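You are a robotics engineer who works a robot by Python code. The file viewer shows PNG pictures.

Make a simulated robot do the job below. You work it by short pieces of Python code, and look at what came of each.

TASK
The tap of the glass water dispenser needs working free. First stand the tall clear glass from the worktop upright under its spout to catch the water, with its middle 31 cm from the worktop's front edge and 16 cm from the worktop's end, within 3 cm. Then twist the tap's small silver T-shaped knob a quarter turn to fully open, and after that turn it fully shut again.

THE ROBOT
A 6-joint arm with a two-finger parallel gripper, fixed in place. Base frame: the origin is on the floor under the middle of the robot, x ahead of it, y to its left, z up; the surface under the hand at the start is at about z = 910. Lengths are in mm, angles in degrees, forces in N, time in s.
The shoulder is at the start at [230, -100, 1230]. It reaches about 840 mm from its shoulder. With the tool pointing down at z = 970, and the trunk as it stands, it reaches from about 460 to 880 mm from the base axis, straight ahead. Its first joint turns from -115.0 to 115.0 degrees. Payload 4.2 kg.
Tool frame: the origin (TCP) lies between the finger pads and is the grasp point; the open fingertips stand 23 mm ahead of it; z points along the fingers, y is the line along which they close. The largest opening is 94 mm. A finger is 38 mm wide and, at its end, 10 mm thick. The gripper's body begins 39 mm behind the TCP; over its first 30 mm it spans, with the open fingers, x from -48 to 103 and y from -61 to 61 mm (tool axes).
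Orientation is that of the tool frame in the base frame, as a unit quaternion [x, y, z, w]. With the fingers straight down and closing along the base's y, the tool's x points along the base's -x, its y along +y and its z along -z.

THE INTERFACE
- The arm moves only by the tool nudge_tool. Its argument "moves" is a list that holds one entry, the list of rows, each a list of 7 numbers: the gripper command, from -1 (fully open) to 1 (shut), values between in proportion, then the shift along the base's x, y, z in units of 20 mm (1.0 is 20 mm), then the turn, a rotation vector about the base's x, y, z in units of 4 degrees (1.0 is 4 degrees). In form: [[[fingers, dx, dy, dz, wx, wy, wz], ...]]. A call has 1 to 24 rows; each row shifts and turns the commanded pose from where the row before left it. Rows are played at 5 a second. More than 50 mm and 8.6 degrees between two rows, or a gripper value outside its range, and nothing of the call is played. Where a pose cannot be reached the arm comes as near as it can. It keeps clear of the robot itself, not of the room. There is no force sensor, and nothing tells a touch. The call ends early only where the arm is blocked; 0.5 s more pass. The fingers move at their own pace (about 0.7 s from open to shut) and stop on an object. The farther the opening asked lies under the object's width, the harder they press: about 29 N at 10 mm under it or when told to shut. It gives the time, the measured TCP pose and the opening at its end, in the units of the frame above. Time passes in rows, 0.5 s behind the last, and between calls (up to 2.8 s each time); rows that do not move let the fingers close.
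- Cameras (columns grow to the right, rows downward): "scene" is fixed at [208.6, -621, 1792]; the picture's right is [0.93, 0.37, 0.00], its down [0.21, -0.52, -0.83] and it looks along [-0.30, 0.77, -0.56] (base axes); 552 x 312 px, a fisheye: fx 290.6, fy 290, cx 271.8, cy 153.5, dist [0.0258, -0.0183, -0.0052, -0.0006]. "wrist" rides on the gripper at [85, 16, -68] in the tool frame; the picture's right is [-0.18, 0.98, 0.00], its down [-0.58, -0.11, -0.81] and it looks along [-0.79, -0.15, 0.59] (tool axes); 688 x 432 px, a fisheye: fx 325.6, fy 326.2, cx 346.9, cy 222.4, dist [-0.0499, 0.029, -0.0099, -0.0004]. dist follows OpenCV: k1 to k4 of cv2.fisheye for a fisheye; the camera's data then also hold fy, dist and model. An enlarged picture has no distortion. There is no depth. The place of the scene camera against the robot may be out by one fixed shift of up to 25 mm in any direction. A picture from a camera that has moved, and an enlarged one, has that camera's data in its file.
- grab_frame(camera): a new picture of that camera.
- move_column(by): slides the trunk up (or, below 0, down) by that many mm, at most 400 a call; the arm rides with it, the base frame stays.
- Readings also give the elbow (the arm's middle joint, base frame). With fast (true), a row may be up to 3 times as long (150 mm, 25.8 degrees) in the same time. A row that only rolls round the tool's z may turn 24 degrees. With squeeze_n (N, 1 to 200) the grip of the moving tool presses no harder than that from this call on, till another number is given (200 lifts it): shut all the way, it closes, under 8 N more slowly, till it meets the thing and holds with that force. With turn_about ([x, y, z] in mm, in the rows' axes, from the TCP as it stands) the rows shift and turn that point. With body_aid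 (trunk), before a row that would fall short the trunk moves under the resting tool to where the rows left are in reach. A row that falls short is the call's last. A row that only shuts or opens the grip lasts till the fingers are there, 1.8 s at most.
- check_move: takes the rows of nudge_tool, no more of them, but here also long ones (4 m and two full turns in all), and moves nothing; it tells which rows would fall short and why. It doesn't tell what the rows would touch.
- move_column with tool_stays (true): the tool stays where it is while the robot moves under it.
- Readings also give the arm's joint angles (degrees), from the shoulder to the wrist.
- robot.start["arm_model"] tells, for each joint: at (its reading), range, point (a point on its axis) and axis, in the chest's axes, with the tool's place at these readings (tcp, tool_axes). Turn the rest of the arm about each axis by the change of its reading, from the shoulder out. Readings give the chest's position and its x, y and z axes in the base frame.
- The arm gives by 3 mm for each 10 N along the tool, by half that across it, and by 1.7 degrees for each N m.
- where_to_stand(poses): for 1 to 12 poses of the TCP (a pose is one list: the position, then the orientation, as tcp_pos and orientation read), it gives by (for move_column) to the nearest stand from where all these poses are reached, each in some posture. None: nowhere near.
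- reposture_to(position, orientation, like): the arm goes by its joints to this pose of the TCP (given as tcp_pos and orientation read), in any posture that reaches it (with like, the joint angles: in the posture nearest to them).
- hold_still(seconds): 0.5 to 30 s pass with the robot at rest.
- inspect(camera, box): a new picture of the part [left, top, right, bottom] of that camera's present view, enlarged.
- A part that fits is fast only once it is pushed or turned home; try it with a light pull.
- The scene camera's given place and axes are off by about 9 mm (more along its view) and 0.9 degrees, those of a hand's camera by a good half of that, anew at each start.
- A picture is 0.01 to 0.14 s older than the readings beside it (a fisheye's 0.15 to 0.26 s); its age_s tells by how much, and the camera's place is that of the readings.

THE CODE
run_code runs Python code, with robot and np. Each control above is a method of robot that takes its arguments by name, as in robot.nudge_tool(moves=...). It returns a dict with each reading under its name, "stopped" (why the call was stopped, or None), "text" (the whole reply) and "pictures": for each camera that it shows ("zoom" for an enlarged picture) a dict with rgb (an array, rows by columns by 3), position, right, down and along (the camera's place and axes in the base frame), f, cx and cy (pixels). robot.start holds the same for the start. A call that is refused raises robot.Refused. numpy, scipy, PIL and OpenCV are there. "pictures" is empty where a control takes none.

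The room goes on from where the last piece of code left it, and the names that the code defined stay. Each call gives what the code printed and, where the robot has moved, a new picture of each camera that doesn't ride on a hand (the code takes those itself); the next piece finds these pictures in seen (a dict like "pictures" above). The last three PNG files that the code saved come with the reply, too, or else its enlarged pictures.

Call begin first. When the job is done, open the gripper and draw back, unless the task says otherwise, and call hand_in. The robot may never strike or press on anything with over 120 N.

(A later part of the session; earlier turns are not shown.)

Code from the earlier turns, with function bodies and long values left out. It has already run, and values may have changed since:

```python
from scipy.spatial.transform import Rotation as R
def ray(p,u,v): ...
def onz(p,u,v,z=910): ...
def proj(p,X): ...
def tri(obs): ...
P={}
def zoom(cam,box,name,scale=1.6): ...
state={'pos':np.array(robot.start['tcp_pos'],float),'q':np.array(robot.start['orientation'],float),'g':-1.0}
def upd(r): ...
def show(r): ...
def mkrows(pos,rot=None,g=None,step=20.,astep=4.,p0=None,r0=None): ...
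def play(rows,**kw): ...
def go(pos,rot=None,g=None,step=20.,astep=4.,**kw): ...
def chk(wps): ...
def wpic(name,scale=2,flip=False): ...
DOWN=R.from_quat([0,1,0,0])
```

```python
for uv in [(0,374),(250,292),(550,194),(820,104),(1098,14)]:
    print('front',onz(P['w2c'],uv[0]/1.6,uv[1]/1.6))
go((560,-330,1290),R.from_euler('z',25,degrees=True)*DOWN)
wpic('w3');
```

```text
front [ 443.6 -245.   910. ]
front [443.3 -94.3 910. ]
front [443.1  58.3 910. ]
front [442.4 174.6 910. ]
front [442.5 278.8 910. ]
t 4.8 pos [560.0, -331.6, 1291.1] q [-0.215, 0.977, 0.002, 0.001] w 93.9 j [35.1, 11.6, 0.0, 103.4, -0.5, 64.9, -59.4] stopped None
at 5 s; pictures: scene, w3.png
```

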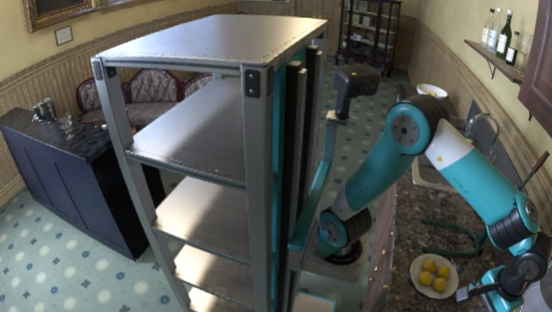

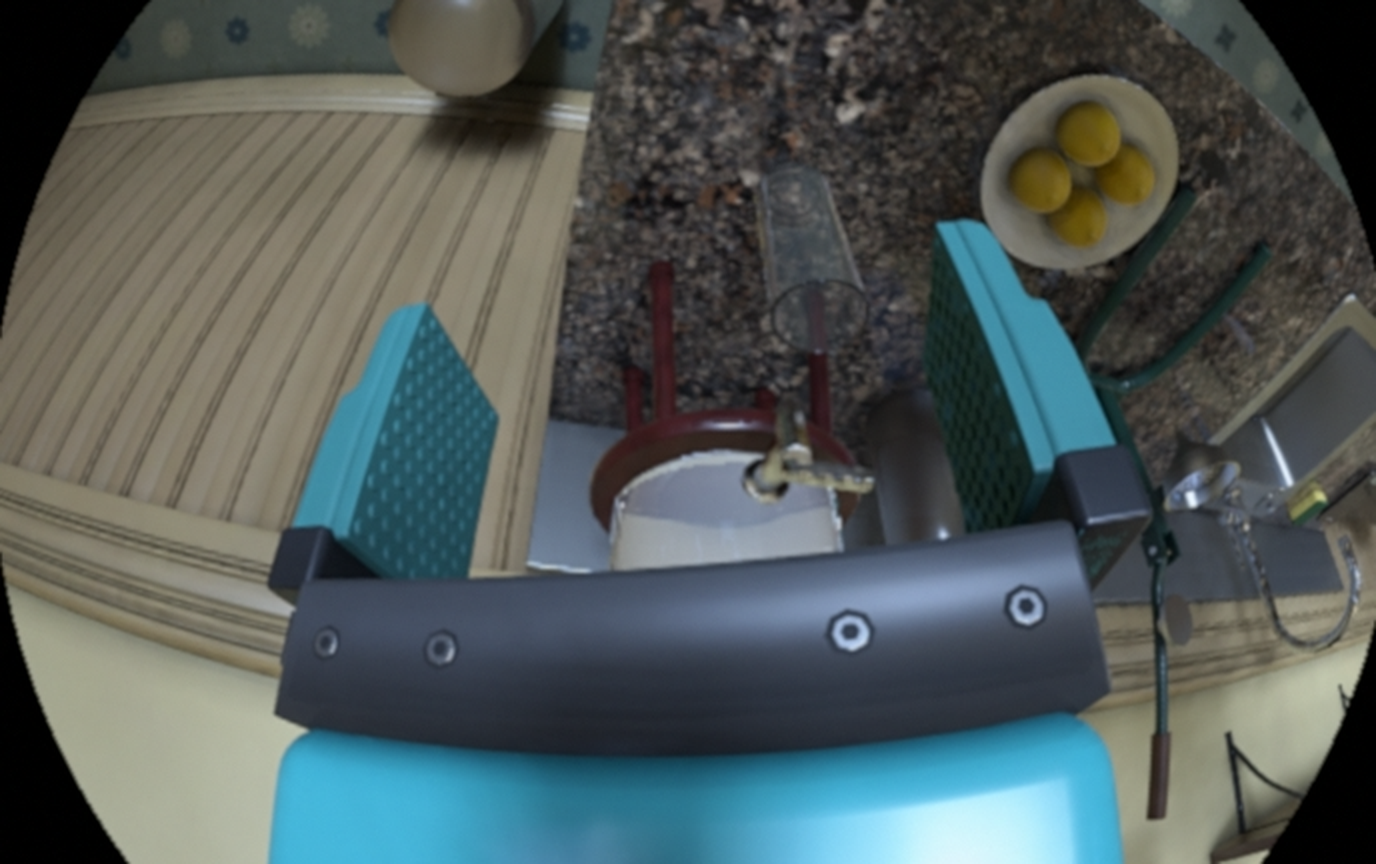

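```python
zoom('wrist',[358,180,448,270],'w3b',1.6)
zoom('wrist',[300,60,460,220],'w3a',2);
```

```text
w3b (688, 688, 3) shown x 1.6
w3a (688, 688, 3) shown x 2
at 5 s; pictures: w3b.png, w3a.png
```

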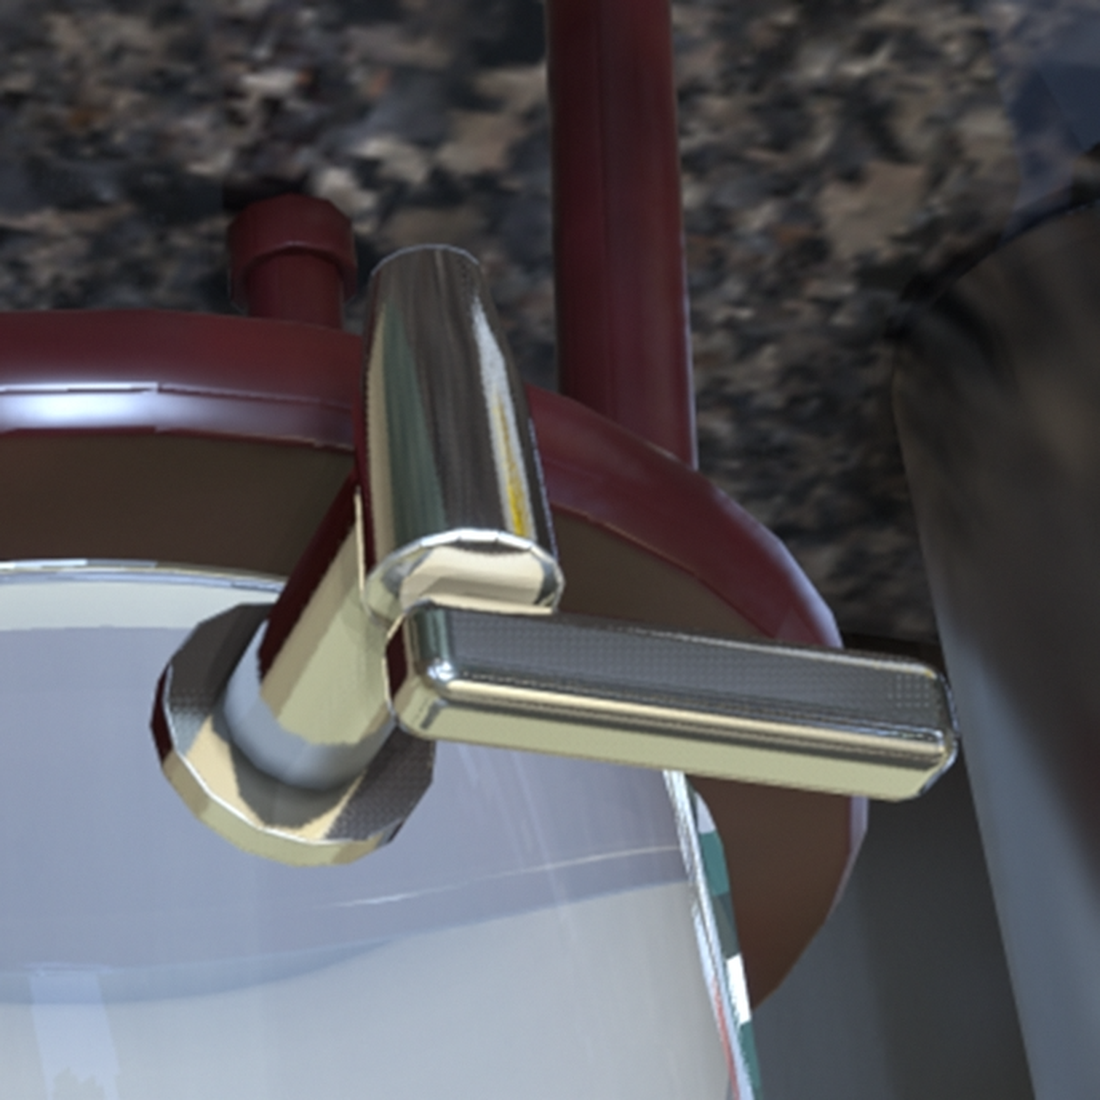

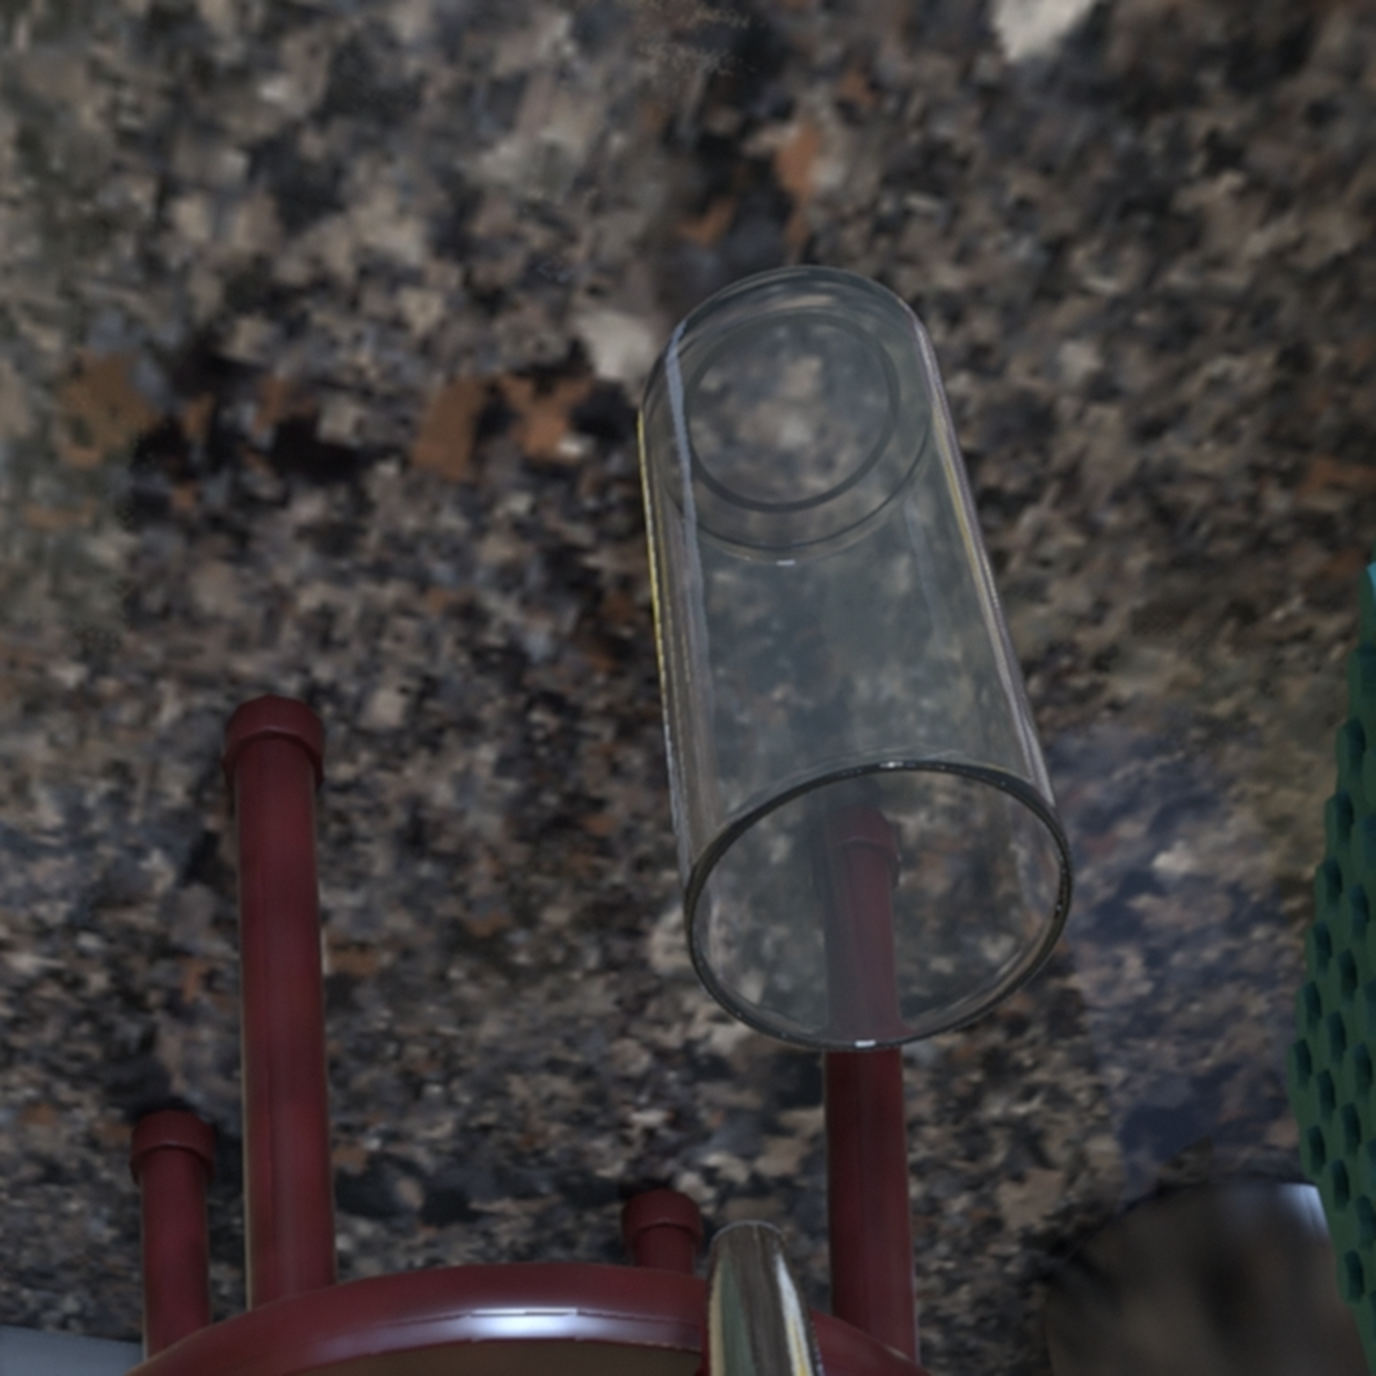

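```python
s=1.6
print('rim',tri([(P['w1'],650/2,872/2),(P['w2a'],649/2,698/2),(P['w3a'],878/2,906/2)]))
print('base',tri([(P['w1'],812/2,552/2),(P['w2a'],623/2,320/2),(P['w3a'],792/2,411/2)]))
print('spout tip',tri([(P['w2b'],333/s,255/s),(P['w3b'],425/s,280/s)]))
print('body top',tri([(P['w2b'],346/s,540/s),(P['w3b'],464/s,592/s)]))
print('lever root front top corner',tri([(P['w2b'],290/s,625/s),(P['w3b'],440/s,678/s)]))
print('lever tip front top corner',tri([(P['w2b'],820/s,555/s),(P['w3b'],942/s,742/s)]))
print('flange',tri([(P['w2b'],402/s,700/s),(P['w3b'],297/s,725/s)]))
print('legR',tri([(P['w3a'],274/2,738/2),(P['w2a'],390/2,712/2)]))
print('legRb',tri([(P['w3a'],172/2,1142/2),(P['w2a'],486/2,1033/2)]))
# rim diam
c=np.array([720.4,-206.3,1057.9])
for nm,uv in [('w2a',(495,705)),('w2a',(803,690)),('w2a',(640,570)),('w2a',(660,826))]:
    print(np.linalg.norm(onz(P[nm],uv[0]/2,uv[1]/2,1057.9)-c))
c=np.array([721.5,-207,911])
for nm,uv in [('w2a',(505,320)),('w2a',(747,300)),('w2a',(620,198))]:
    print(np.linalg.norm(onz(P[nm],uv[0]/2,uv[1]/2,911)-c))
for uv in [(615,0),(585,150),(550,410)]:
    print('end',onz(P['w3'],uv[0]/2,uv[1]/2))
for uv in [(1143,0),(1250,98),(1340,195)]:
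    print('front',onz(P['w3'],uv[0]/2,uv[1]/2))
print('plate',[onz(P['w3'],u/2,v/2,930) for u,v in [(982,180),(1090,75),(1178,160),(1070,267)]])
```

```text
rim (array([ 721. , -206.5, 1057.9]), [0.5, 1.5, 1.0])
base (array([ 721.2, -206.5,  912.7]), [0.7, 1.7, 1.0])
spout tip (array([ 757.4, -220.3, 1103.4]), [1.2, 1.2])
body top (array([ 757.2, -220.2, 1143.7]), [1.0, 1.0])
lever root front top corner (array([ 752.9, -225.7, 1157.5]), [1.0, 1.0])
lever tip front top corner (array([ 753.3, -172.9, 1156.2]), [1.1, 1.1])
flange (array([ 804.2, -220. , 1129.6]), [1.1, 1.1])
legR (array([ 826.3, -290.9,  912.6]), [1.0, 1.0])
legRb (array([ 966.9, -290. ,  913.2]), [1.0, 1.0])
31.348326304452044
31.5297293975509
31.57451143664303
33.34381251748738
29.068814456064086
31.037525121411072
31.18194986897059
end [ 596.4 -374.9  910. ]
end [ 722.3 -374.4  910. ]
end [1047.  -371.2  910. ]
front [441.1 -11.7 910. ]
front [447.  150.7 910. ]
front [446.3 377.6 910. ]
plate [array([647.3, -73.5, 930. ]), array([522.8, -35.7, 930. ]), array([543.7,  94.3, 930. ]), array([692.9,  60.7, 930. ])]
at 5 s; pictures: none, as the robot has not moved
```

```python
from scipy.optimize import least_squares
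AM=robot.start['arm_model']
def fk(j,chest=np.array([230.4,-0.8,1230.1])):
    Rm=np.eye(3);t=np.zeros(3);pts=[]
    for i in range(7):
        a=np.array(AM['axis'][i]);p=np.array(AM['point'][i])
        pts.append(Rm@p+t+chest)
        if np.linalg.norm(a)<.5: continue
        Ri=R.from_rotvec(a/np.linalg.norm(a)*np.radians(j[i]-AM['at'][i])).as_matrix()
        t=t+Rm@(p-Ri@p);Rm=Rm@Ri
    return Rm@np.array(AM['tcp'])+t+chest, Rm@np.array(AM['tool_axes']).T, pts
def ik(pos,rot,j0,chest=np.array([230.4,-0.8,1230.1])):
    idx=[0,1,3,4,5,6]
    def f(x):
        j=np.zeros(7);j[idx]=x;p,M,_=fk(j,chest)
        return np.r_[p-pos,(R.from_matrix(M)*rot.inv()).as_rotvec(degrees=True)*5]
    s=least_squares(f,np.array(j0,float)[idx]);j=np.zeros(7);j[idx]=s.x
    return j,np.linalg.norm(s.fun)
def ori(yaw,pitch,up=True):
    y,p=np.radians([yaw,pitch])
    z=np.array([np.cos(p)*np.cos(y),np.cos(p)*np.sin(y),-np.sin(p)])
    x=np.array([np.sin(p)*np.cos(y),np.sin(p)*np.sin(y),np.cos(p)])*(1 if up else -1)
    return R.from_matrix(np.c_[x,np.cross(z,x),z])
print(fk(state['r']['joint angles'])[0],state['pos'])
print('glass')
for dz in (0,-150):
  ch=np.array([230.4,-0.8,1230.1+dz])
  for yaw in (-30,-15,0,15):
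    for pos in [(640,-207,995),(752,-219,1000)]:
        j,e=ik(np.array(pos),ori(yaw,8),[15,30,0,110,0,-40,170],ch); print(dz,yaw,pos,j,round(e,1),fk(j,ch)[2][3])
print('knob')
piv=np.array([757,-220,1151.])
for up in (True,False):
  for pitch in (15,30,45):
    j=[0,20,0,100,0,0,170 if up else 0]
    out=[]
    for a in (90,60,30,0):
        d=np.array([-np.sin(np.radians(a)),np.cos(np.radians(a)),0])
        j,e=ik(piv+d*38,ori(-90+a,pitch,up),j); print(up,pitch,a,j,round(e,1))
```

```text
[ 560.8 -331.4 1290.5] [ 560.  -331.6 1291.1]
glass
0 -30 (640, -207, 995) [  15.3   72.8    0.   132.5  -41.5 -112.2  142.8] 0.0 [ 563.  -192.  1298.5]
0 -30 (752, -219, 1000) [  16.4   80.8    0.   105.4  -98.5 -103.6   83.2] 0.0 [ 567.2 -199.9 1250.2]
0 -15 (640, -207, 995) [  14.6   69.6    0.   134.4   -1.4 -106.   178.7] 0.0 [ 559.9 -186.7 1317.9]
0 -15 (752, -219, 1000) [ 17.8  68.2   0.  115.  -30.3 -84.5 149.5] 0.0 [ 552.5 -204.1 1326.1]
0 0 (640, -207, 995) [  13.6   72.5    0.   132.7   39.3 -111.6  215.3] 0.0 [ 565.3 -181.7 1300.3]
0 0 (752, -219, 1000) [  6.9  80.2   0.  107.2  95.7 -96.9 274.8] 0.0 [ 578.7 -142.9 1254. ]
0 15 (640, -207, 995) [ 47.6  83.3   0.  125.8 -96.5 -27.7  61.3] 0.0 [ 467.3 -360.6 1234.5]
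0 15 (752, -219, 1000) [ 36.   77.2   0.  103.8 -80.6 -38.7  95.1] 0.0 [ 512.8 -306.2 1271.9]
-150 -30 (640, -207, 995) [  19.    47.1    0.   147.1  -61.  -102.5  121.2] 0.0 [ 496.3 -192.3 1291.3]
-150 -30 (752, -219, 1000) [ -6.1  49.2   0.  122.2  66.2 -50.4 246. ] 0.0 [ 517.4  -70.1 1281.1]
-150 -15 (640, -207, 995) [ 15.1  38.3   0.  148.   -2.9 -88.3 177.1] 0.0 [ 467.5 -164.6 1331.9]
-150 -15 (752, -219, 1000) [  7.1  42.    0.  126.3  22.1 -68.8 201.8] 0.0 [ 489.6 -133.1 1315.6]
-150 0 (640, -207, 995) [   9.7   46.6    0.   147.3   59.  -101.2  237.1] 0.0 [ 505.8 -147.8 1293.8]
-150 0 (752, -219, 1000) [ 29.4  48.1   0.  123.6 -61.6 -56.5 118.5] 0.0 [ 478.4 -240.3 1286.8]
-150 15 (640, -207, 995) [ 47.8  54.2   0.  142.2 -89.7 -28.3  75.6] 0.0 [ 435.6 -326.7 1255. ]
-150 15 (752, -219, 1000) [ 35.6  51.2   0.  117.6 -71.3 -36.1 110.3] 0.0 [ 470.6 -272.6 1271.1]
knob
True 15 90 [ 30.9  41.3   0.  130.6 -53.1 -51.7 125. ] 0.0
True 15 60 [  12.7   57.4    0.   125.7 -125.9 -110.8   56.8] 0.0
True 15 30 [   0.9   59.8    0.   101.  -116.2 -157.5   61.4] 0.0
True 15 0 [  -1.6   69.3    0.    63.   -99.1 -192.1   43.5] 0.0
True 30 90 [ 25.   31.4   0.  127.9 -26.2 -34.  151.6] 0.0
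True 30 60 [ -2.8  32.6   0.  126.6  32.9 -30.2 215.9] 0.0
True 30 30 [-14.6  42.5   0.  108.5  56.7   2.3 237.6] 0.0
True 30 0 [-15.9  58.8   0.   73.6  79.   31.9 229.9] 0.0
True 45 90 [ 21.1  27.7   0.  121.9 -15.1 -12.2 161.5] 0.0
True 45 60 [  1.8  28.5   0.  120.8  19.9 -10.  204.4] 0.0
True 45 30 [ -9.5  37.1   0.  106.2  42.8  12.9 230.5] 0.0
True 45 0 [-12.2  51.3   0.   78.8  63.7  39.6 234.8] 0.0
False 15 90 [ 30.9  41.3   0.  130.6 -53.1 -51.7 -55. ] 0.0
False 15 60 [  12.7   57.4    0.   125.7 -126.  -110.8 -123.2] 0.0
False 15 30 [   0.9   59.8    0.   101.  -116.2 -157.5 -118.6] 0.0
False 15 0 [  -1.6   69.3    0.    63.   -99.1 -192.1 -136.5] 0.0
False 30 90 [ 25.   31.4   0.  127.9 -26.2 -33.9 -28.4] 0.0
False 30 60 [ -2.8  32.6   0.  126.6  32.9 -30.2  35.9] 0.0
False 30 30 [-14.6  42.5   0.  108.5  56.7   2.3  57.6] 0.0
False 30 0 [-15.9  58.8   0.   73.7  78.9  31.9  49.9] 0.0
False 45 90 [ 21.1  27.7   0.  121.9 -15.1 -12.2 -18.5] 0.0
False 45 60 [  1.8  28.5   0.  120.8  19.9 -10.   24.4] 0.0
False 45 30 [ -9.5  37.1   0.  106.2  42.8  12.9  50.4] 0.0
False 45 0 [-12.2  51.2   0.   78.9  63.7  39.6  54.8] 0.0
at 5 s; pictures: none, as the robot has not moved
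```

```python
def fitc(obs,x0):
    def f(x):
        return [np.linalg.norm(onz(P[n],u/s,v/s,x[1])[:2]-np.array([896.5,-220.3]))-x[0] for n,u,v,s in obs]
    r=least_squares(f,x0); return r.x,r.fun
print('plate lower edge',fitc([('w2a',735,1025,2),('w2a',500,1062,2),('w2a',960,1072,2),('w2a',380,1130,2),('w2a',1050,1135,2),('w3a',520,1262,2),('w3a',250,1310,2),('w3a',850,1330,2),('w1',830,1192,2),('w1',1100,1250,2),('w1',1240,1350,2)],[115,1090]))
print('plate top edge',fitc([('w2b',540,385,1.6),('w2b',180,440,1.6),('w2b',840,425,1.6),('w3b',100,388,1.6),('w3b',330,408,1.6),('w1',900,1228,2),('w1',1080,1283,2)],[115,1100]))
for n,u,v in [('w2',641,520),('w2',866,520),('w3',612,545),('w3',842,540)]:
    o,d=ray(P[n],u/2,v/2); c=np.array([896.5,-220.3])-o[:2]; dd=d[:2]/np.linalg.norm(d[:2]); print('jar radius',abs(c[0]*dd[1]-c[1]*dd[0]))
zoom('scene',[445,235,552,312],'s7',2)
for dz in (-100,0,80,150):
  ch=np.array([230.4,-0.8,1230.1+dz])
  for pitch in (30,35):
    j=[0,20,0,100,0,0,0]
    for a in (90,45,0):
        d=np.array([-np.sin(np.radians(a)),np.cos(np.radians(a)),0])
        j,e=ik(piv+d*45,ori(-90+a,pitch,False),j,ch); print(dz,pitch,a,j,round(e,1),fk(j,ch)[2][3])
  for pos in [(620,-185,1060),(714,-205,1030),(750,-218,1036)]:
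        j,e=ik(np.array(pos),ori(-15,25,False),[15,30,0,110,0,-40,0],ch); print(' glass',dz,pos,j,round(e,1),fk(j,ch)[2][3])
```

```text
plate lower edge (array([ 108.6, 1087. ]), array([ 2.1,  1.5,  1.6, -0.9,  0.2, -0.5, -1.4, -2.1, -1.9,  1.3,  0.1]))
plate top edge (array([ 115.1, 1103.6]), array([ 2.4,  0.9,  0.5, -0.1, -0.8, -1.2, -1.8]))
jar radius 87.60085651867475
jar radius 87.63460272223791
jar radius 85.90456064302248
jar radius 87.48431149796076
s7 (552, 552, 3) shown x 2
-100 30 90 [ 24.7  16.    0.  125.9 -22.4 -18.1 -20.2] 0.0 [ 349.7 -155.6 1456.4]
-100 30 45 [-11.2  23.3   0.  117.   46.1  -2.9  39.9] 0.0 [ 398.9  -67.2 1437. ]
-100 30 0 [-16.7  53.    0.   63.6  89.9  34.   31.1] 0.0 [ 518.8  -13.9 1311.7]
-100 35 90 [ 23.6  15.2   0.  123.5 -19.5 -10.7 -17.8] 0.0 [ 346.7 -151.5 1458.2]
-100 35 45 [ -9.6  22.    0.  115.2  42.    2.4  36.8] 0.0 [ 392.8  -73.1 1440.9]
-100 35 0 [-15.9  51.    0.   64.4  86.8  37.9  31.5] 0.0 [ 514.   -20.1 1321.8]
 glass -100 (620, -185, 1060) [  4.7  23.4   0.  151.2  17.8 -58.1  19.6] 0.0 [ 402.2 -114.9 1436.7]
 glass -100 (714, -205, 1030) [  8.8  34.5   0.  132.3   9.1 -51.3   9.8] 0.0 [ 456.1 -135.4 1397.6]
 glass -100 (750, -218, 1036) [ 10.6  36.1   0.  124.6   5.7 -45.5   6. ] 0.0 [ 462.  -143.9 1391.2]
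0 30 90 [ 25.6  31.    0.  129.3 -27.  -34.5 -29.6] 0.0 [ 420.9 -192.1 1511.3]
0 30 45 [-11.5  36.9   0.  120.4  48.2 -14.3  52.6] 0.0 [ 464.5  -52.9 1488.1]
0 30 0 [-16.6  59.1   0.   73.   79.6  32.5  49.6] 0.0 [ 535.9   -9.6 1378.6]
0 35 90 [ 24.1  29.1   0.  127.6 -22.1 -27.4 -25. ] 0.0 [ 414.9 -183.3 1518. ]
0 35 45 [ -9.8  34.7   0.  119.3  42.8 -10.   48.2] 0.0 [ 456.1  -61.9 1497.1]
0 35 0 [-15.6  56.4   0.   75.   74.8  35.1  51.2] 0.0 [ 530.4  -17.  1393.3]
 glass 0 (620, -185, 1060) [ 20.5  49.5   0.  148.  -33.7 -81.  -35.7] 0.0 [ 501.8 -202.2 1429.4]
 glass 0 (714, -205, 1030) [  7.   52.9   0.  127.8  17.1 -64.5  18.9] 0.0 [ 529.1 -137.3 1412.1]
 glass 0 (750, -218, 1036) [ 10.   52.6   0.  120.7   8.6 -57.9   9.4] 0.0 [ 525.7 -152.7 1413.8]
80 30 90 [ 26.9  45.3   0.  127.7 -33.5 -44.9 -39.3] 0.0 [ 475.  -224.6 1530.4]
80 30 45 [-11.9  49.7   0.  118.8  51.2 -21.3  61.8] 0.0 [ 514.5  -40.8 1508.5]
80 30 0 [-16.4  67.3   0.   73.   74.7  30.6  58.9] 0.0 [ 553.3   -5.3 1411.6]
80 35 90 [ 24.9  42.6   0.  126.7 -26.2 -38.6 -31.9] 0.0 [ 469.5 -211.7 1542.9]
80 35 45 [-10.1  47.    0.  118.3  44.9 -18.   56.5] 0.0 [ 506.8  -51.7 1522. ]
80 35 0 [-15.3  64.2   0.   75.8  69.2  32.3  61. ] 0.0 [ 549.4  -13.2 1429.4]
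 glass 80 (620, -185, 1060) [ 15.2  64.1   0.  140.1 -15.6 -89.2 -15.7] 0.0 [ 549.3 -187.6 1430.1]
 glass 80 (714, -205, 1030) [  4.4  68.    0.  120.   29.6 -70.2  32.6] 0.0 [ 567.4 -126.4 1407.3]
 glass 80 (750, -218, 1036) [  9.3  66.    0.  113.8  11.9 -64.2  13.1] 0.0 [ 560.3 -154.8 1419.3]
150 30 90 [ 28.1  58.4   0.  123.1 -40.3 -51.  -48.3] 0.0 [ 510.1 -249.8 1532.5]
150 30 45 [   5.3   76.9    0.   103.9 -131.6 -137.6 -120.2] 0.0 [ 577.8 -133.2 1423.8]
150 30 0 [  -0.9   88.5    0.    44.2 -110.8 -202.1 -133. ] 0.0 [ 580.9  -95.4 1353. ]
150 35 90 [ 25.7  55.1   0.  122.9 -30.7 -45.8 -38.5] 0.0 [ 507.5 -234.3 1550.6]
150 35 45 [-10.4  58.5   0.  114.5  47.1 -23.1  62.6] 0.0 [ 542.4  -43.7 1531.9]
150 35 0 [-15.2  72.9   0.   72.1  66.3  30.3  66.3] 0.0 [ 563.3  -10.4 1448.4]
 glass 150 (620, -185, 1060) [ 14.3  76.7   0.  130.9 -12.7 -92.7 -12.4] 0.0 [ 568.3 -187.1 1424.9]
 glass 150 (714, -205, 1030) [  2.8  80.7   0.  110.2  37.7 -71.8  41.5] 0.0 [ 581.  -118.  1400.8]
 glass 150 (750, -218, 1036) [  8.8  77.5   0.  105.1  14.3 -66.8  15.8] 0.0 [ 575.6 -154.4 1420. ]
at 5 s; pictures: s7.png
```

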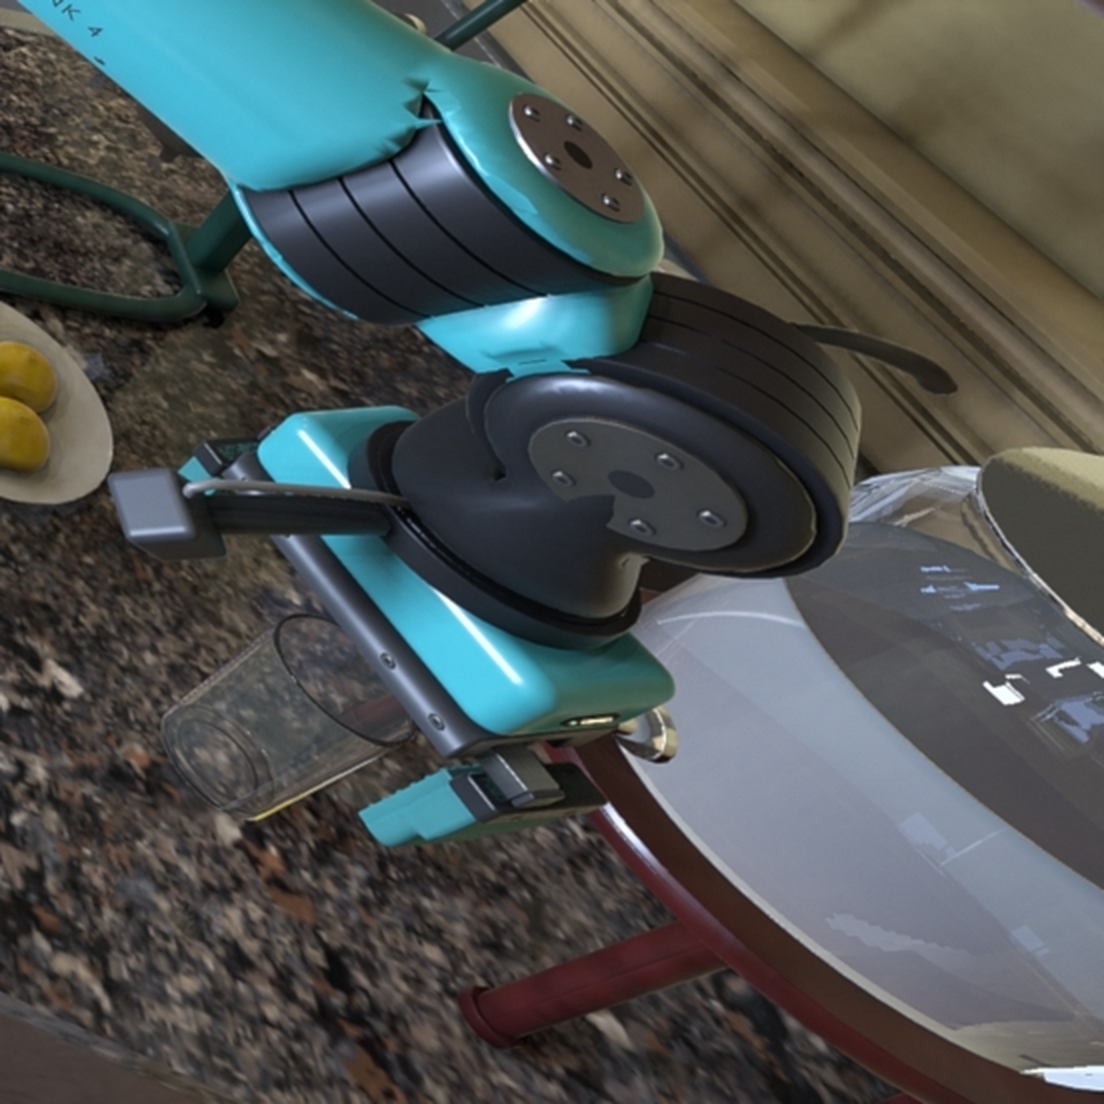

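```python
chk([((620,-200,1230),ori(-10,60,False)),((640,-187,1130),ori(-15,38,False)),((645,-187,1065),ori(-15,25,False)),((713,-204.5,1030),ori(-15,25,False))])
go((620,-200,1230),ori(-10,60,False))
wpic('w4')
def zat(X,name,half=45,scale=1.6,cam='wrist',ref=None):
    p=robot.grab_frame(camera=cam)['pictures'][cam]
    u,v=proj(p,X); W,H=(688,432) if cam=='wrist' else (552,312)
    box=[int(max(0,u-half)),int(max(0,v-half)),int(min(W,u+half)),int(min(H,v+half))]
    return zoom(cam,box,name,scale)
zat((757,-205,1135),'w4b',50);
```

```text
would fall short: row 3 (row 3: joint 3 at its end (1 is at the shoulder); short by 7.0 mm and 1.0 degrees; another posture of the arm reaches the last pose; with body_aid the robot looks for a place from which the rows are in reach)
t 7.5 pos [621.2, -199.1, 1228.8] q [0.083, 0.962, -0.025, 0.257] w 93.9 j [15.9, 5.3, 0.0, 129.4, -2.8, 15.5, -4.6] stopped None
w4b (688, 688, 3) shown x 1.6
at 8 s; pictures: scene, w4.png, w4b.png
```

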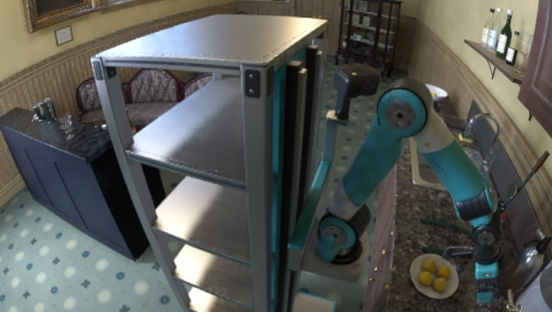

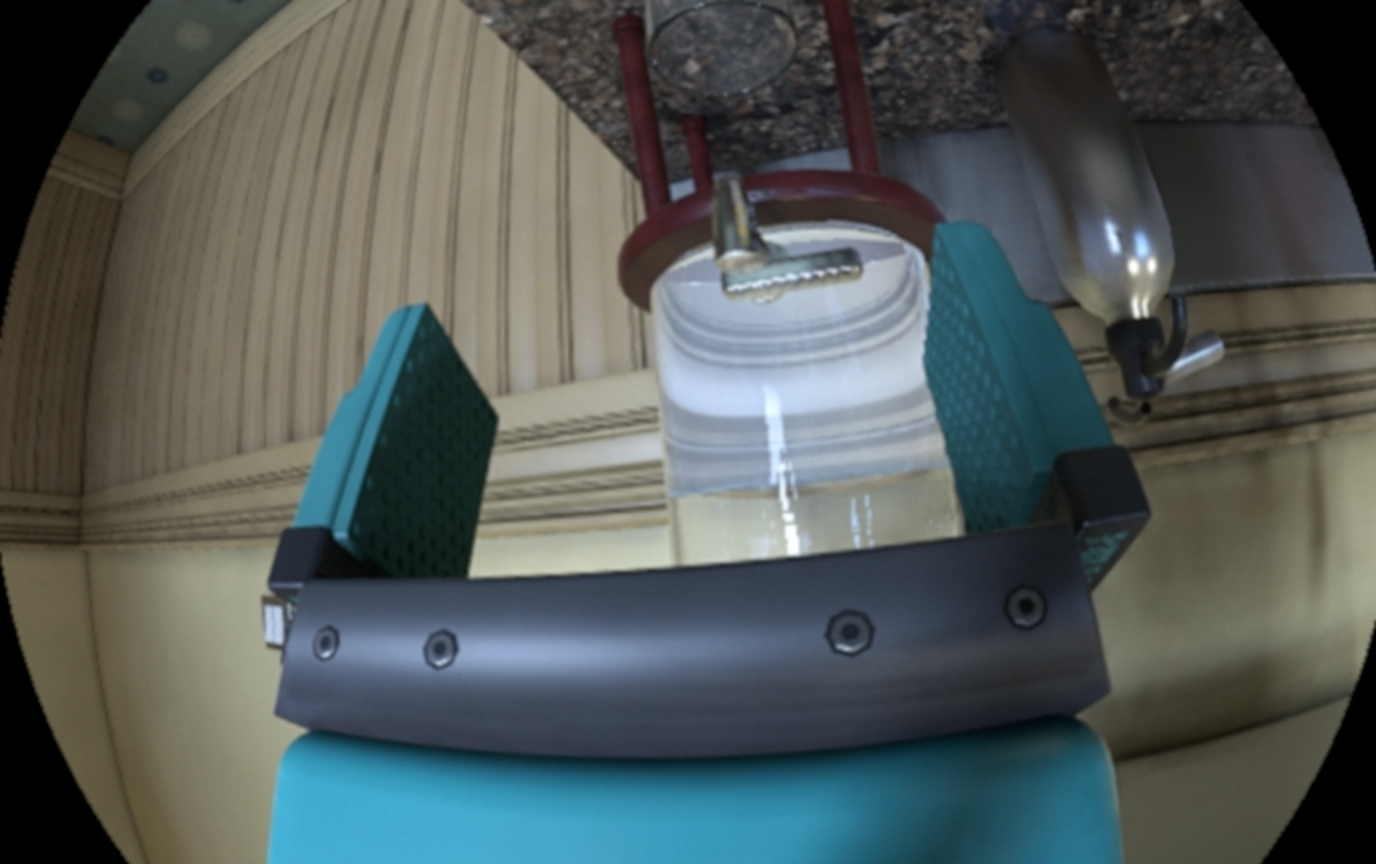

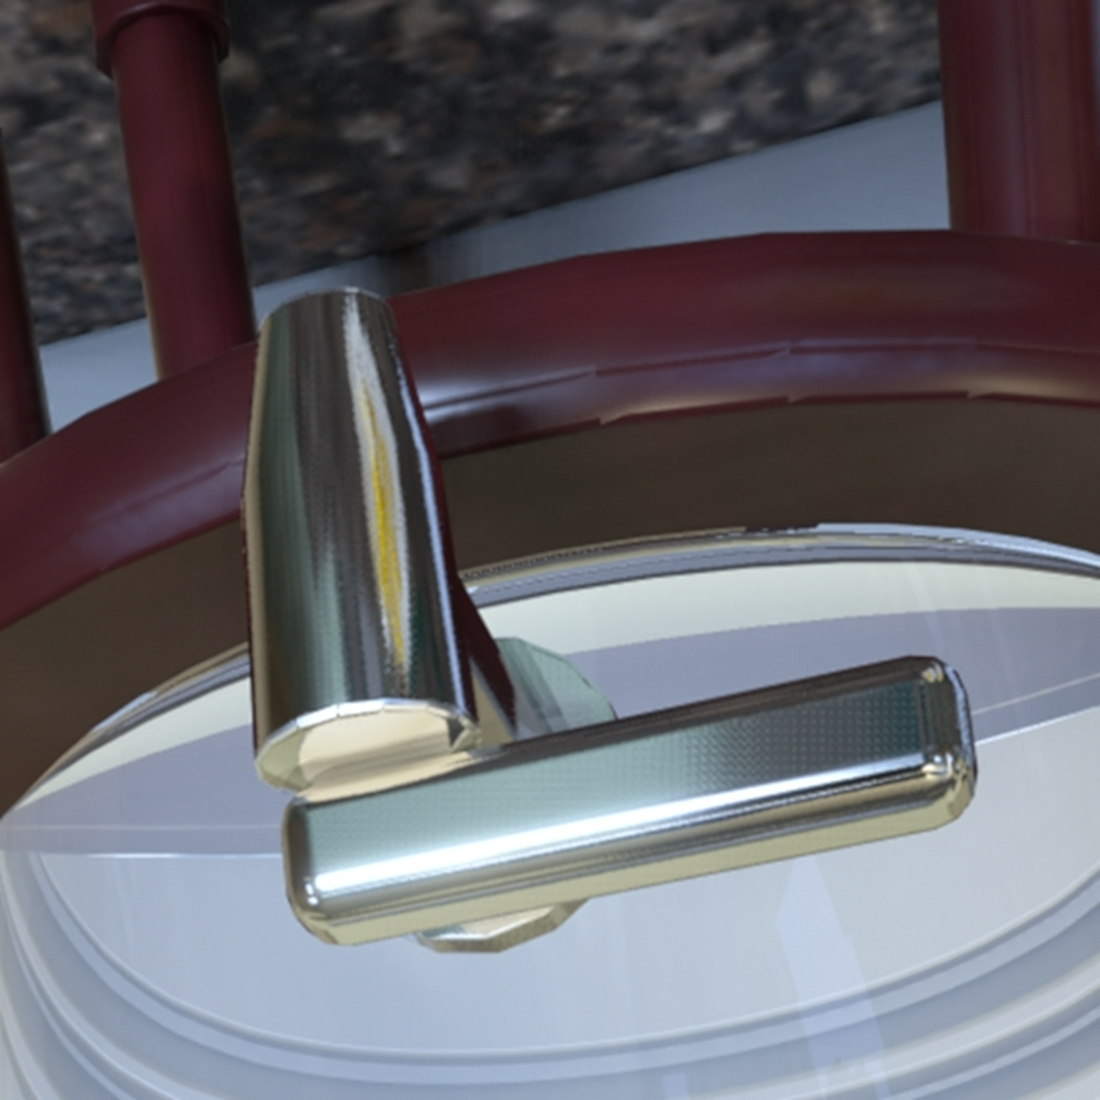

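```python
chk([((650,-188,1130),ori(-15,38,False)),((665,-191.5,1060),ori(-15,27,False)),((713,-204.5,1030),ori(-15,27,False))])
go((650,-188,1130),ori(-15,38,False))
wpic('w5')
zat((757,-205,1135),'w5b',55);
```

```text
every row is in reach
t 9.1 pos [648.3, -186.1, 1132.4] q [0.119, 0.892, -0.054, 0.432] w 93.9 j [8.7, 24.5, 0.0, 141.6, 6.0, -37.6, 7.9] stopped None
w5b (688, 688, 3) shown x 1.6
at 9 s; pictures: scene, w5.png, w5b.png
```

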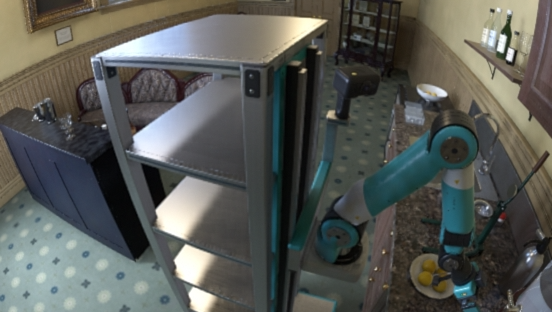

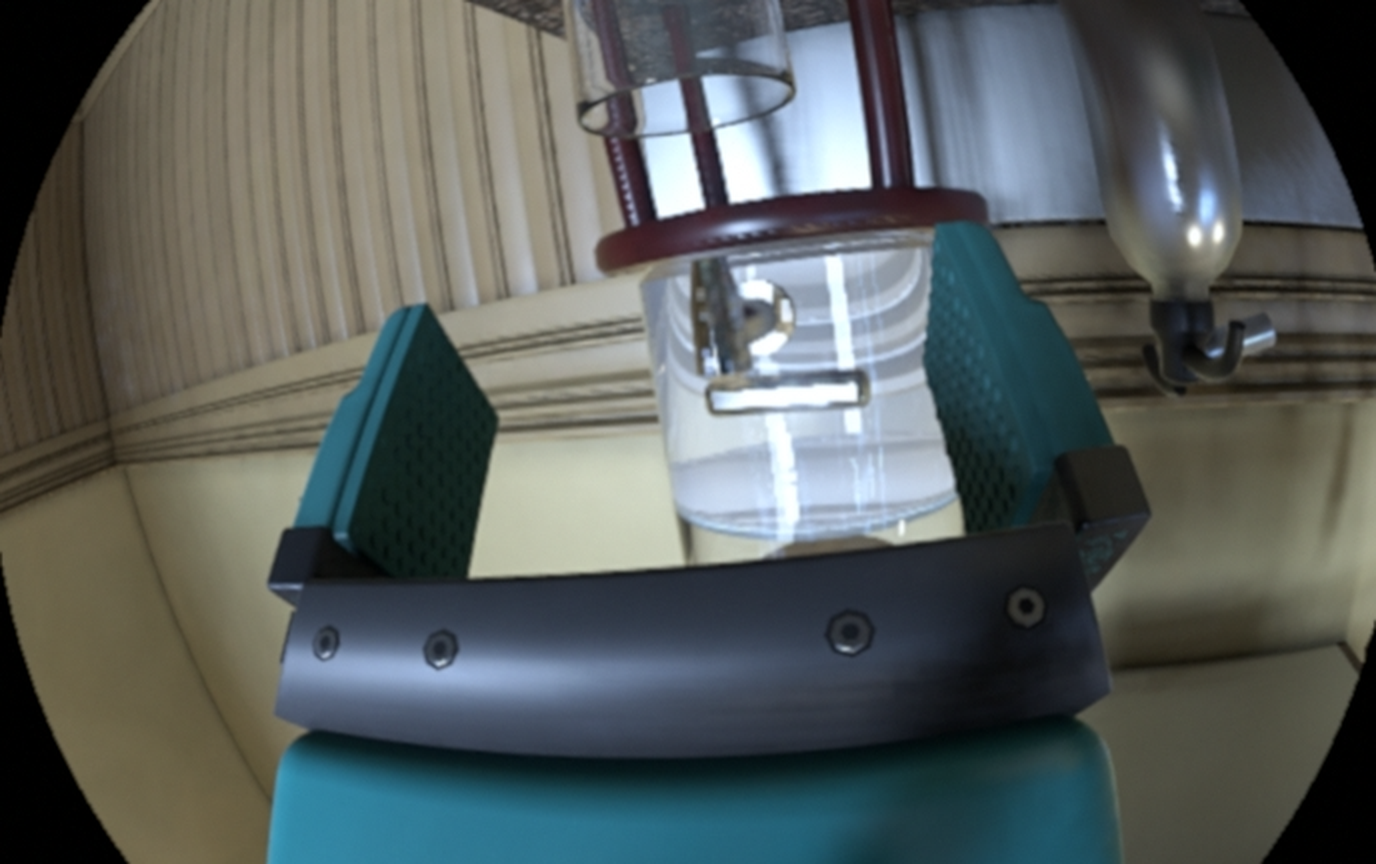

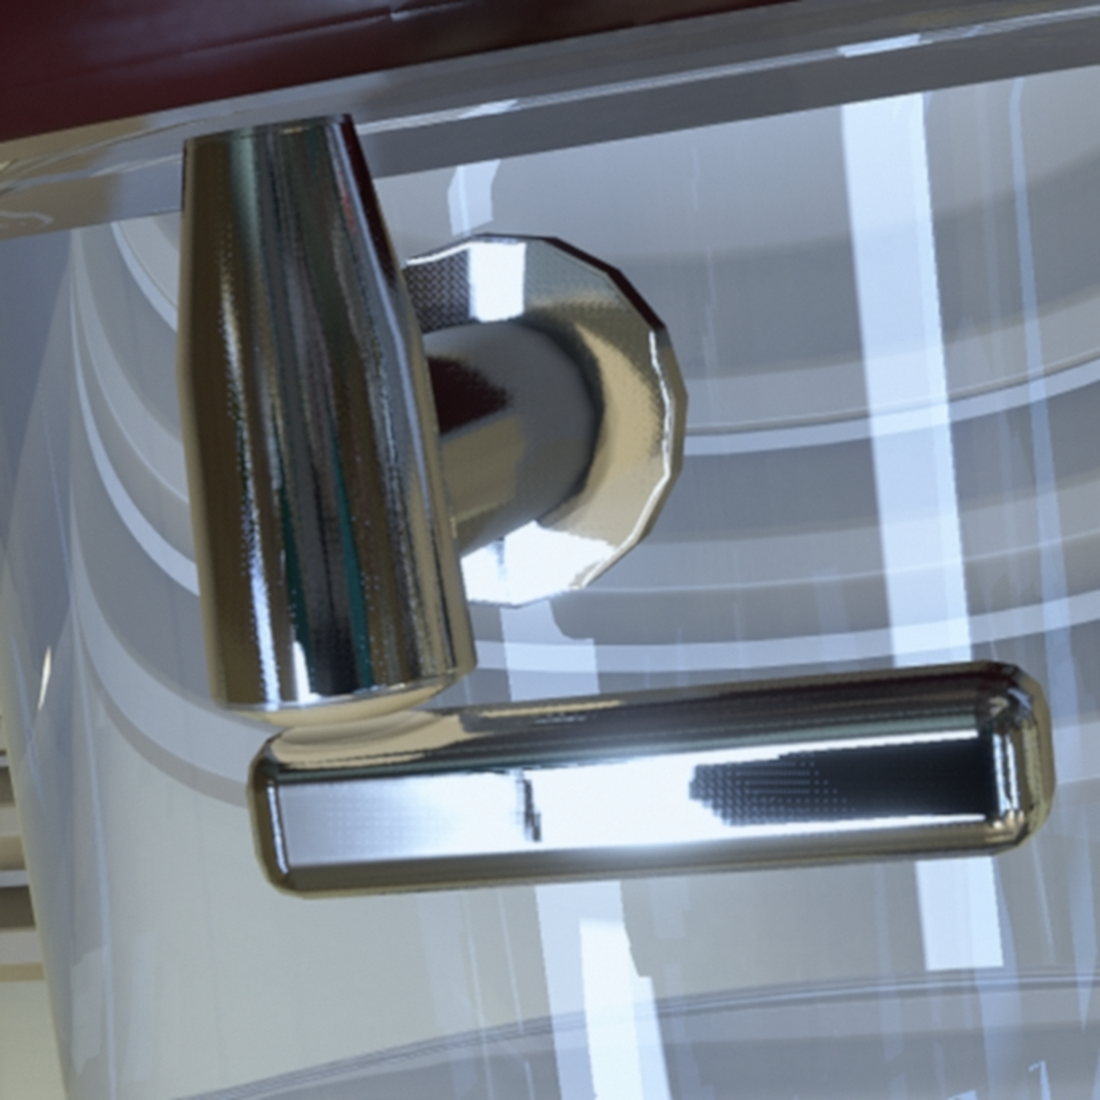

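```python
zoom('scene',[385,85,465,165],'s8',1.6)
OBS={
'rim':[('w1',650,872,2),('w2a',649,698,2),('w3a',878,906,2),('w4',723,47,2),('w5',686,100,2)],
'base':[('w1',812,552,2),('w2a',623,320,2),('w3a',792,411,2)],
'spout':[('w2b',333,255,1.6),('w3b',425,280,1.6),('w4b',325,312,1.6),('w5b',268,127,1.6)],
'bodytop':[('w2b',346,540,1.6),('w3b',464,592,1.6),('w4b',367,747,1.6),('w5b',345,692,1.6)],
'root':[('w2b',290,625,1.6),('w3b',440,678,1.6),('w4b',312,897,1.6),('w5b',283,878,1.6)],
'tip':[('w2b',820,555,1.6),('w3b',942,742,1.6),('w4b',942,770,1.6),('w5b',1012,830,1.6)],
'flange':[('w2b',402,700,1.6),('w3b',297,725,1.6),('w5b',497,420,1.6)],
'legR':[('w3a',274,738,2),('w2a',390,712,2),('w1',722,925,2)],
'legRb':[('w3a',172,1142,2),('w2a',486,1033,2),('w4b',163,35,1.6)],
'legL':[('w1',1157,860,2),('w2a',876,632,2),('w3a',862,845,2)],
'legLb':[('w1',1299,1200,2),('w3a',661,1220,2),('w3b',292,250,1.6)],
'spot':[('w1',900,1080,2),('w2a',503,862,2)],
}
def corr(p,d):
    M=np.c_[p['right'],p['down'],p['along']]
    M2=M@R.from_rotvec(d[3:6],degrees=True).as_matrix()
    q=dict(p); q['position']=np.array(p['position'])+M@d[:3]; q['right'],q['down'],q['along']=M2.T
    return q
def ba(OBS,extra=None):
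    names=list(OBS); X0=[tri([(P[n],u/s,v/s) for n,u,v,s in OBS[k]])[0] for k in names]
    def f(x):
        d=x[:6]; res=list(d[:3]/3.5)+list(d[3:]/0.4)
        for i,k in enumerate(names):
            X=x[6+3*i:9+3*i]
            for n,u,v,s in OBS[k]:
                o,dd=ray(corr(P[n],d),u/s,v/s); res+=list(np.cross(X-o,dd)/1.2)
        if extra: res+=extra(d)
        return res
    r=least_squares(f,np.r_[np.zeros(6),np.ravel(X0)])
    cov=np.linalg.inv(r.jac.T@r.jac); sd=np.sqrt(np.diag(cov))
    print('delta',np.round(r.x[:6],2).tolist(),'sd',np.round(sd[:6],2).tolist(),'cost',r.cost)
    for i,k in enumerate(names): print(k,r.x[6+3*i:9+3*i],'sd',sd[6+3*i:9+3*i],'raw',X0[i],tri([(corr(P[n],r.x[:6]),u/s,v/s) for n,u,v,s in OBS[k]])[1])
    return r.x[:6]
DL=ba(OBS)
Rt=R.from_quat(state['q'])
for xt in [(19,47,23),(-19,47,23),(19,-47,23),(-19,-47,23)]:
    X=state['pos']+Rt.apply(xt); print(xt,2*proj(P['w5'],X),2*proj(corr(P['w5'],DL),X))
```

```text
s8 (552, 552, 3) shown x 1.6
delta [3.61, 4.15, -0.44, -0.23, -0.31, 0.04] sd [1.81, 2.83, 1.77, 0.23, 0.17, 0.15] cost 33.42460408446071
rim [ 724.9 -205.2 1061.3] sd [1.7 1.8 2.4] raw [ 722.2 -206.5 1056.5] [1.7, 0.7, 1.7, 0.9, 2.3]
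base [ 723.9 -205.5  919.7] sd [2.1 2.  3.3] raw [ 721.2 -206.5  912.7] [0.7, 1.6, 1.0]
spout [ 761.2 -218.9 1107.6] sd [1.6 1.7 2.6] raw [ 759.  -220.2 1102.3] [1.1, 1.5, 0.7, 1.1]
bodytop [ 760.4 -218.8 1148.3] sd [1.5 1.7 2.6] raw [ 758.7 -220.2 1142.7] [0.7, 1.2, 0.6, 1.1]
root [ 756.7 -224.2 1161.6] sd [1.5 1.7 2.6] raw [ 755.3 -225.6 1155.9] [0.9, 1.4, 0.9, 1.4]
tip [ 756.6 -171.4 1161.3] sd [1.6 1.8 2.6] raw [ 754.8 -172.8 1155.7] [1.3, 0.8, 1.4, 1.0]
flange [ 807.7 -219.  1133.8] sd [1.7 1.7 2.6] raw [ 805.9 -220.1 1128. ] [0.6, 1.7, 1.1]
legR [ 823.4 -289.8  925.4] sd [2.1 1.9 3.5] raw [ 821.8 -290.8  917.7] [1.3, 0.6, 1.0]
legRb [ 957.  -288.8  934.5] sd [3.8 1.9 4.5] raw [ 955.7 -289.1  927.1] [2.7, 3.1, 4.7]
legL [ 826.1 -148.5  921.6] sd [2.2 2.1 3.1] raw [ 823.5 -148.8  914.6] [1.9, 1.6, 1.1]
legLb [ 968.2 -148.9  922.8] sd [2.2 2.1 3.1] raw [ 966.3 -148.9  915.2] [0.9, 0.9, 0.3]
spot [ 896.8 -270.5  914.6] sd [3.7 2.6 4.2] raw [ 893.7 -270.1  908.4] [0.4, 0.4]
(19, 47, 23) [943.3 230.2] [924.9 204.6]
(-19, 47, 23) [928.6 373.2] [915.5 351.1]
(19, -47, 23) [442.8 303.5] [431.9 282.6]
(-19, -47, 23) [514.5 422. ] [504.2 402.1]
at 9 s; pictures: s8.png
```

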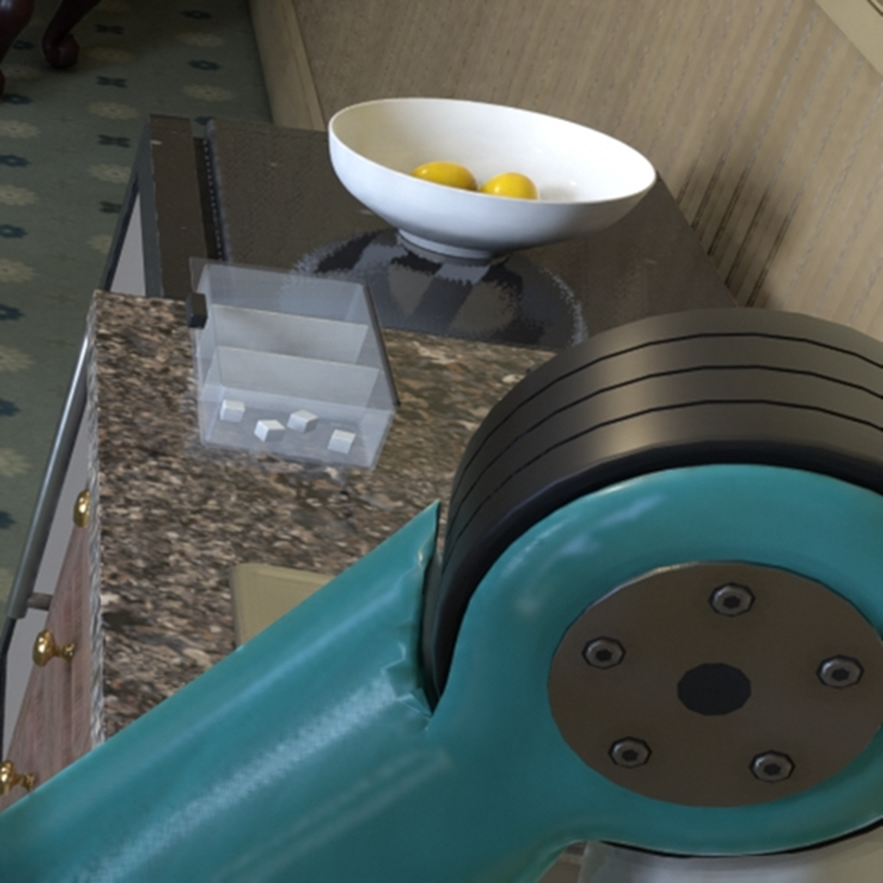

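```python
GO=ori(-15,27,False)
go((668,-191.7,1055),GO,step=15)
wpic('w6');
zoom('scene',[440,240,552,312],'s9',2);
```

```text
t 10.7 pos [668.8, -192.2, 1053.4] q [0.111, 0.845, -0.068, 0.518] w 93.9 j [3.7, 47.6, 0.0, 138.1, 25.4, -66.2, 28.6] stopped None
s9 (552, 552, 3) shown x 2
at 11 s; pictures: scene, w6.png, s9.png
```

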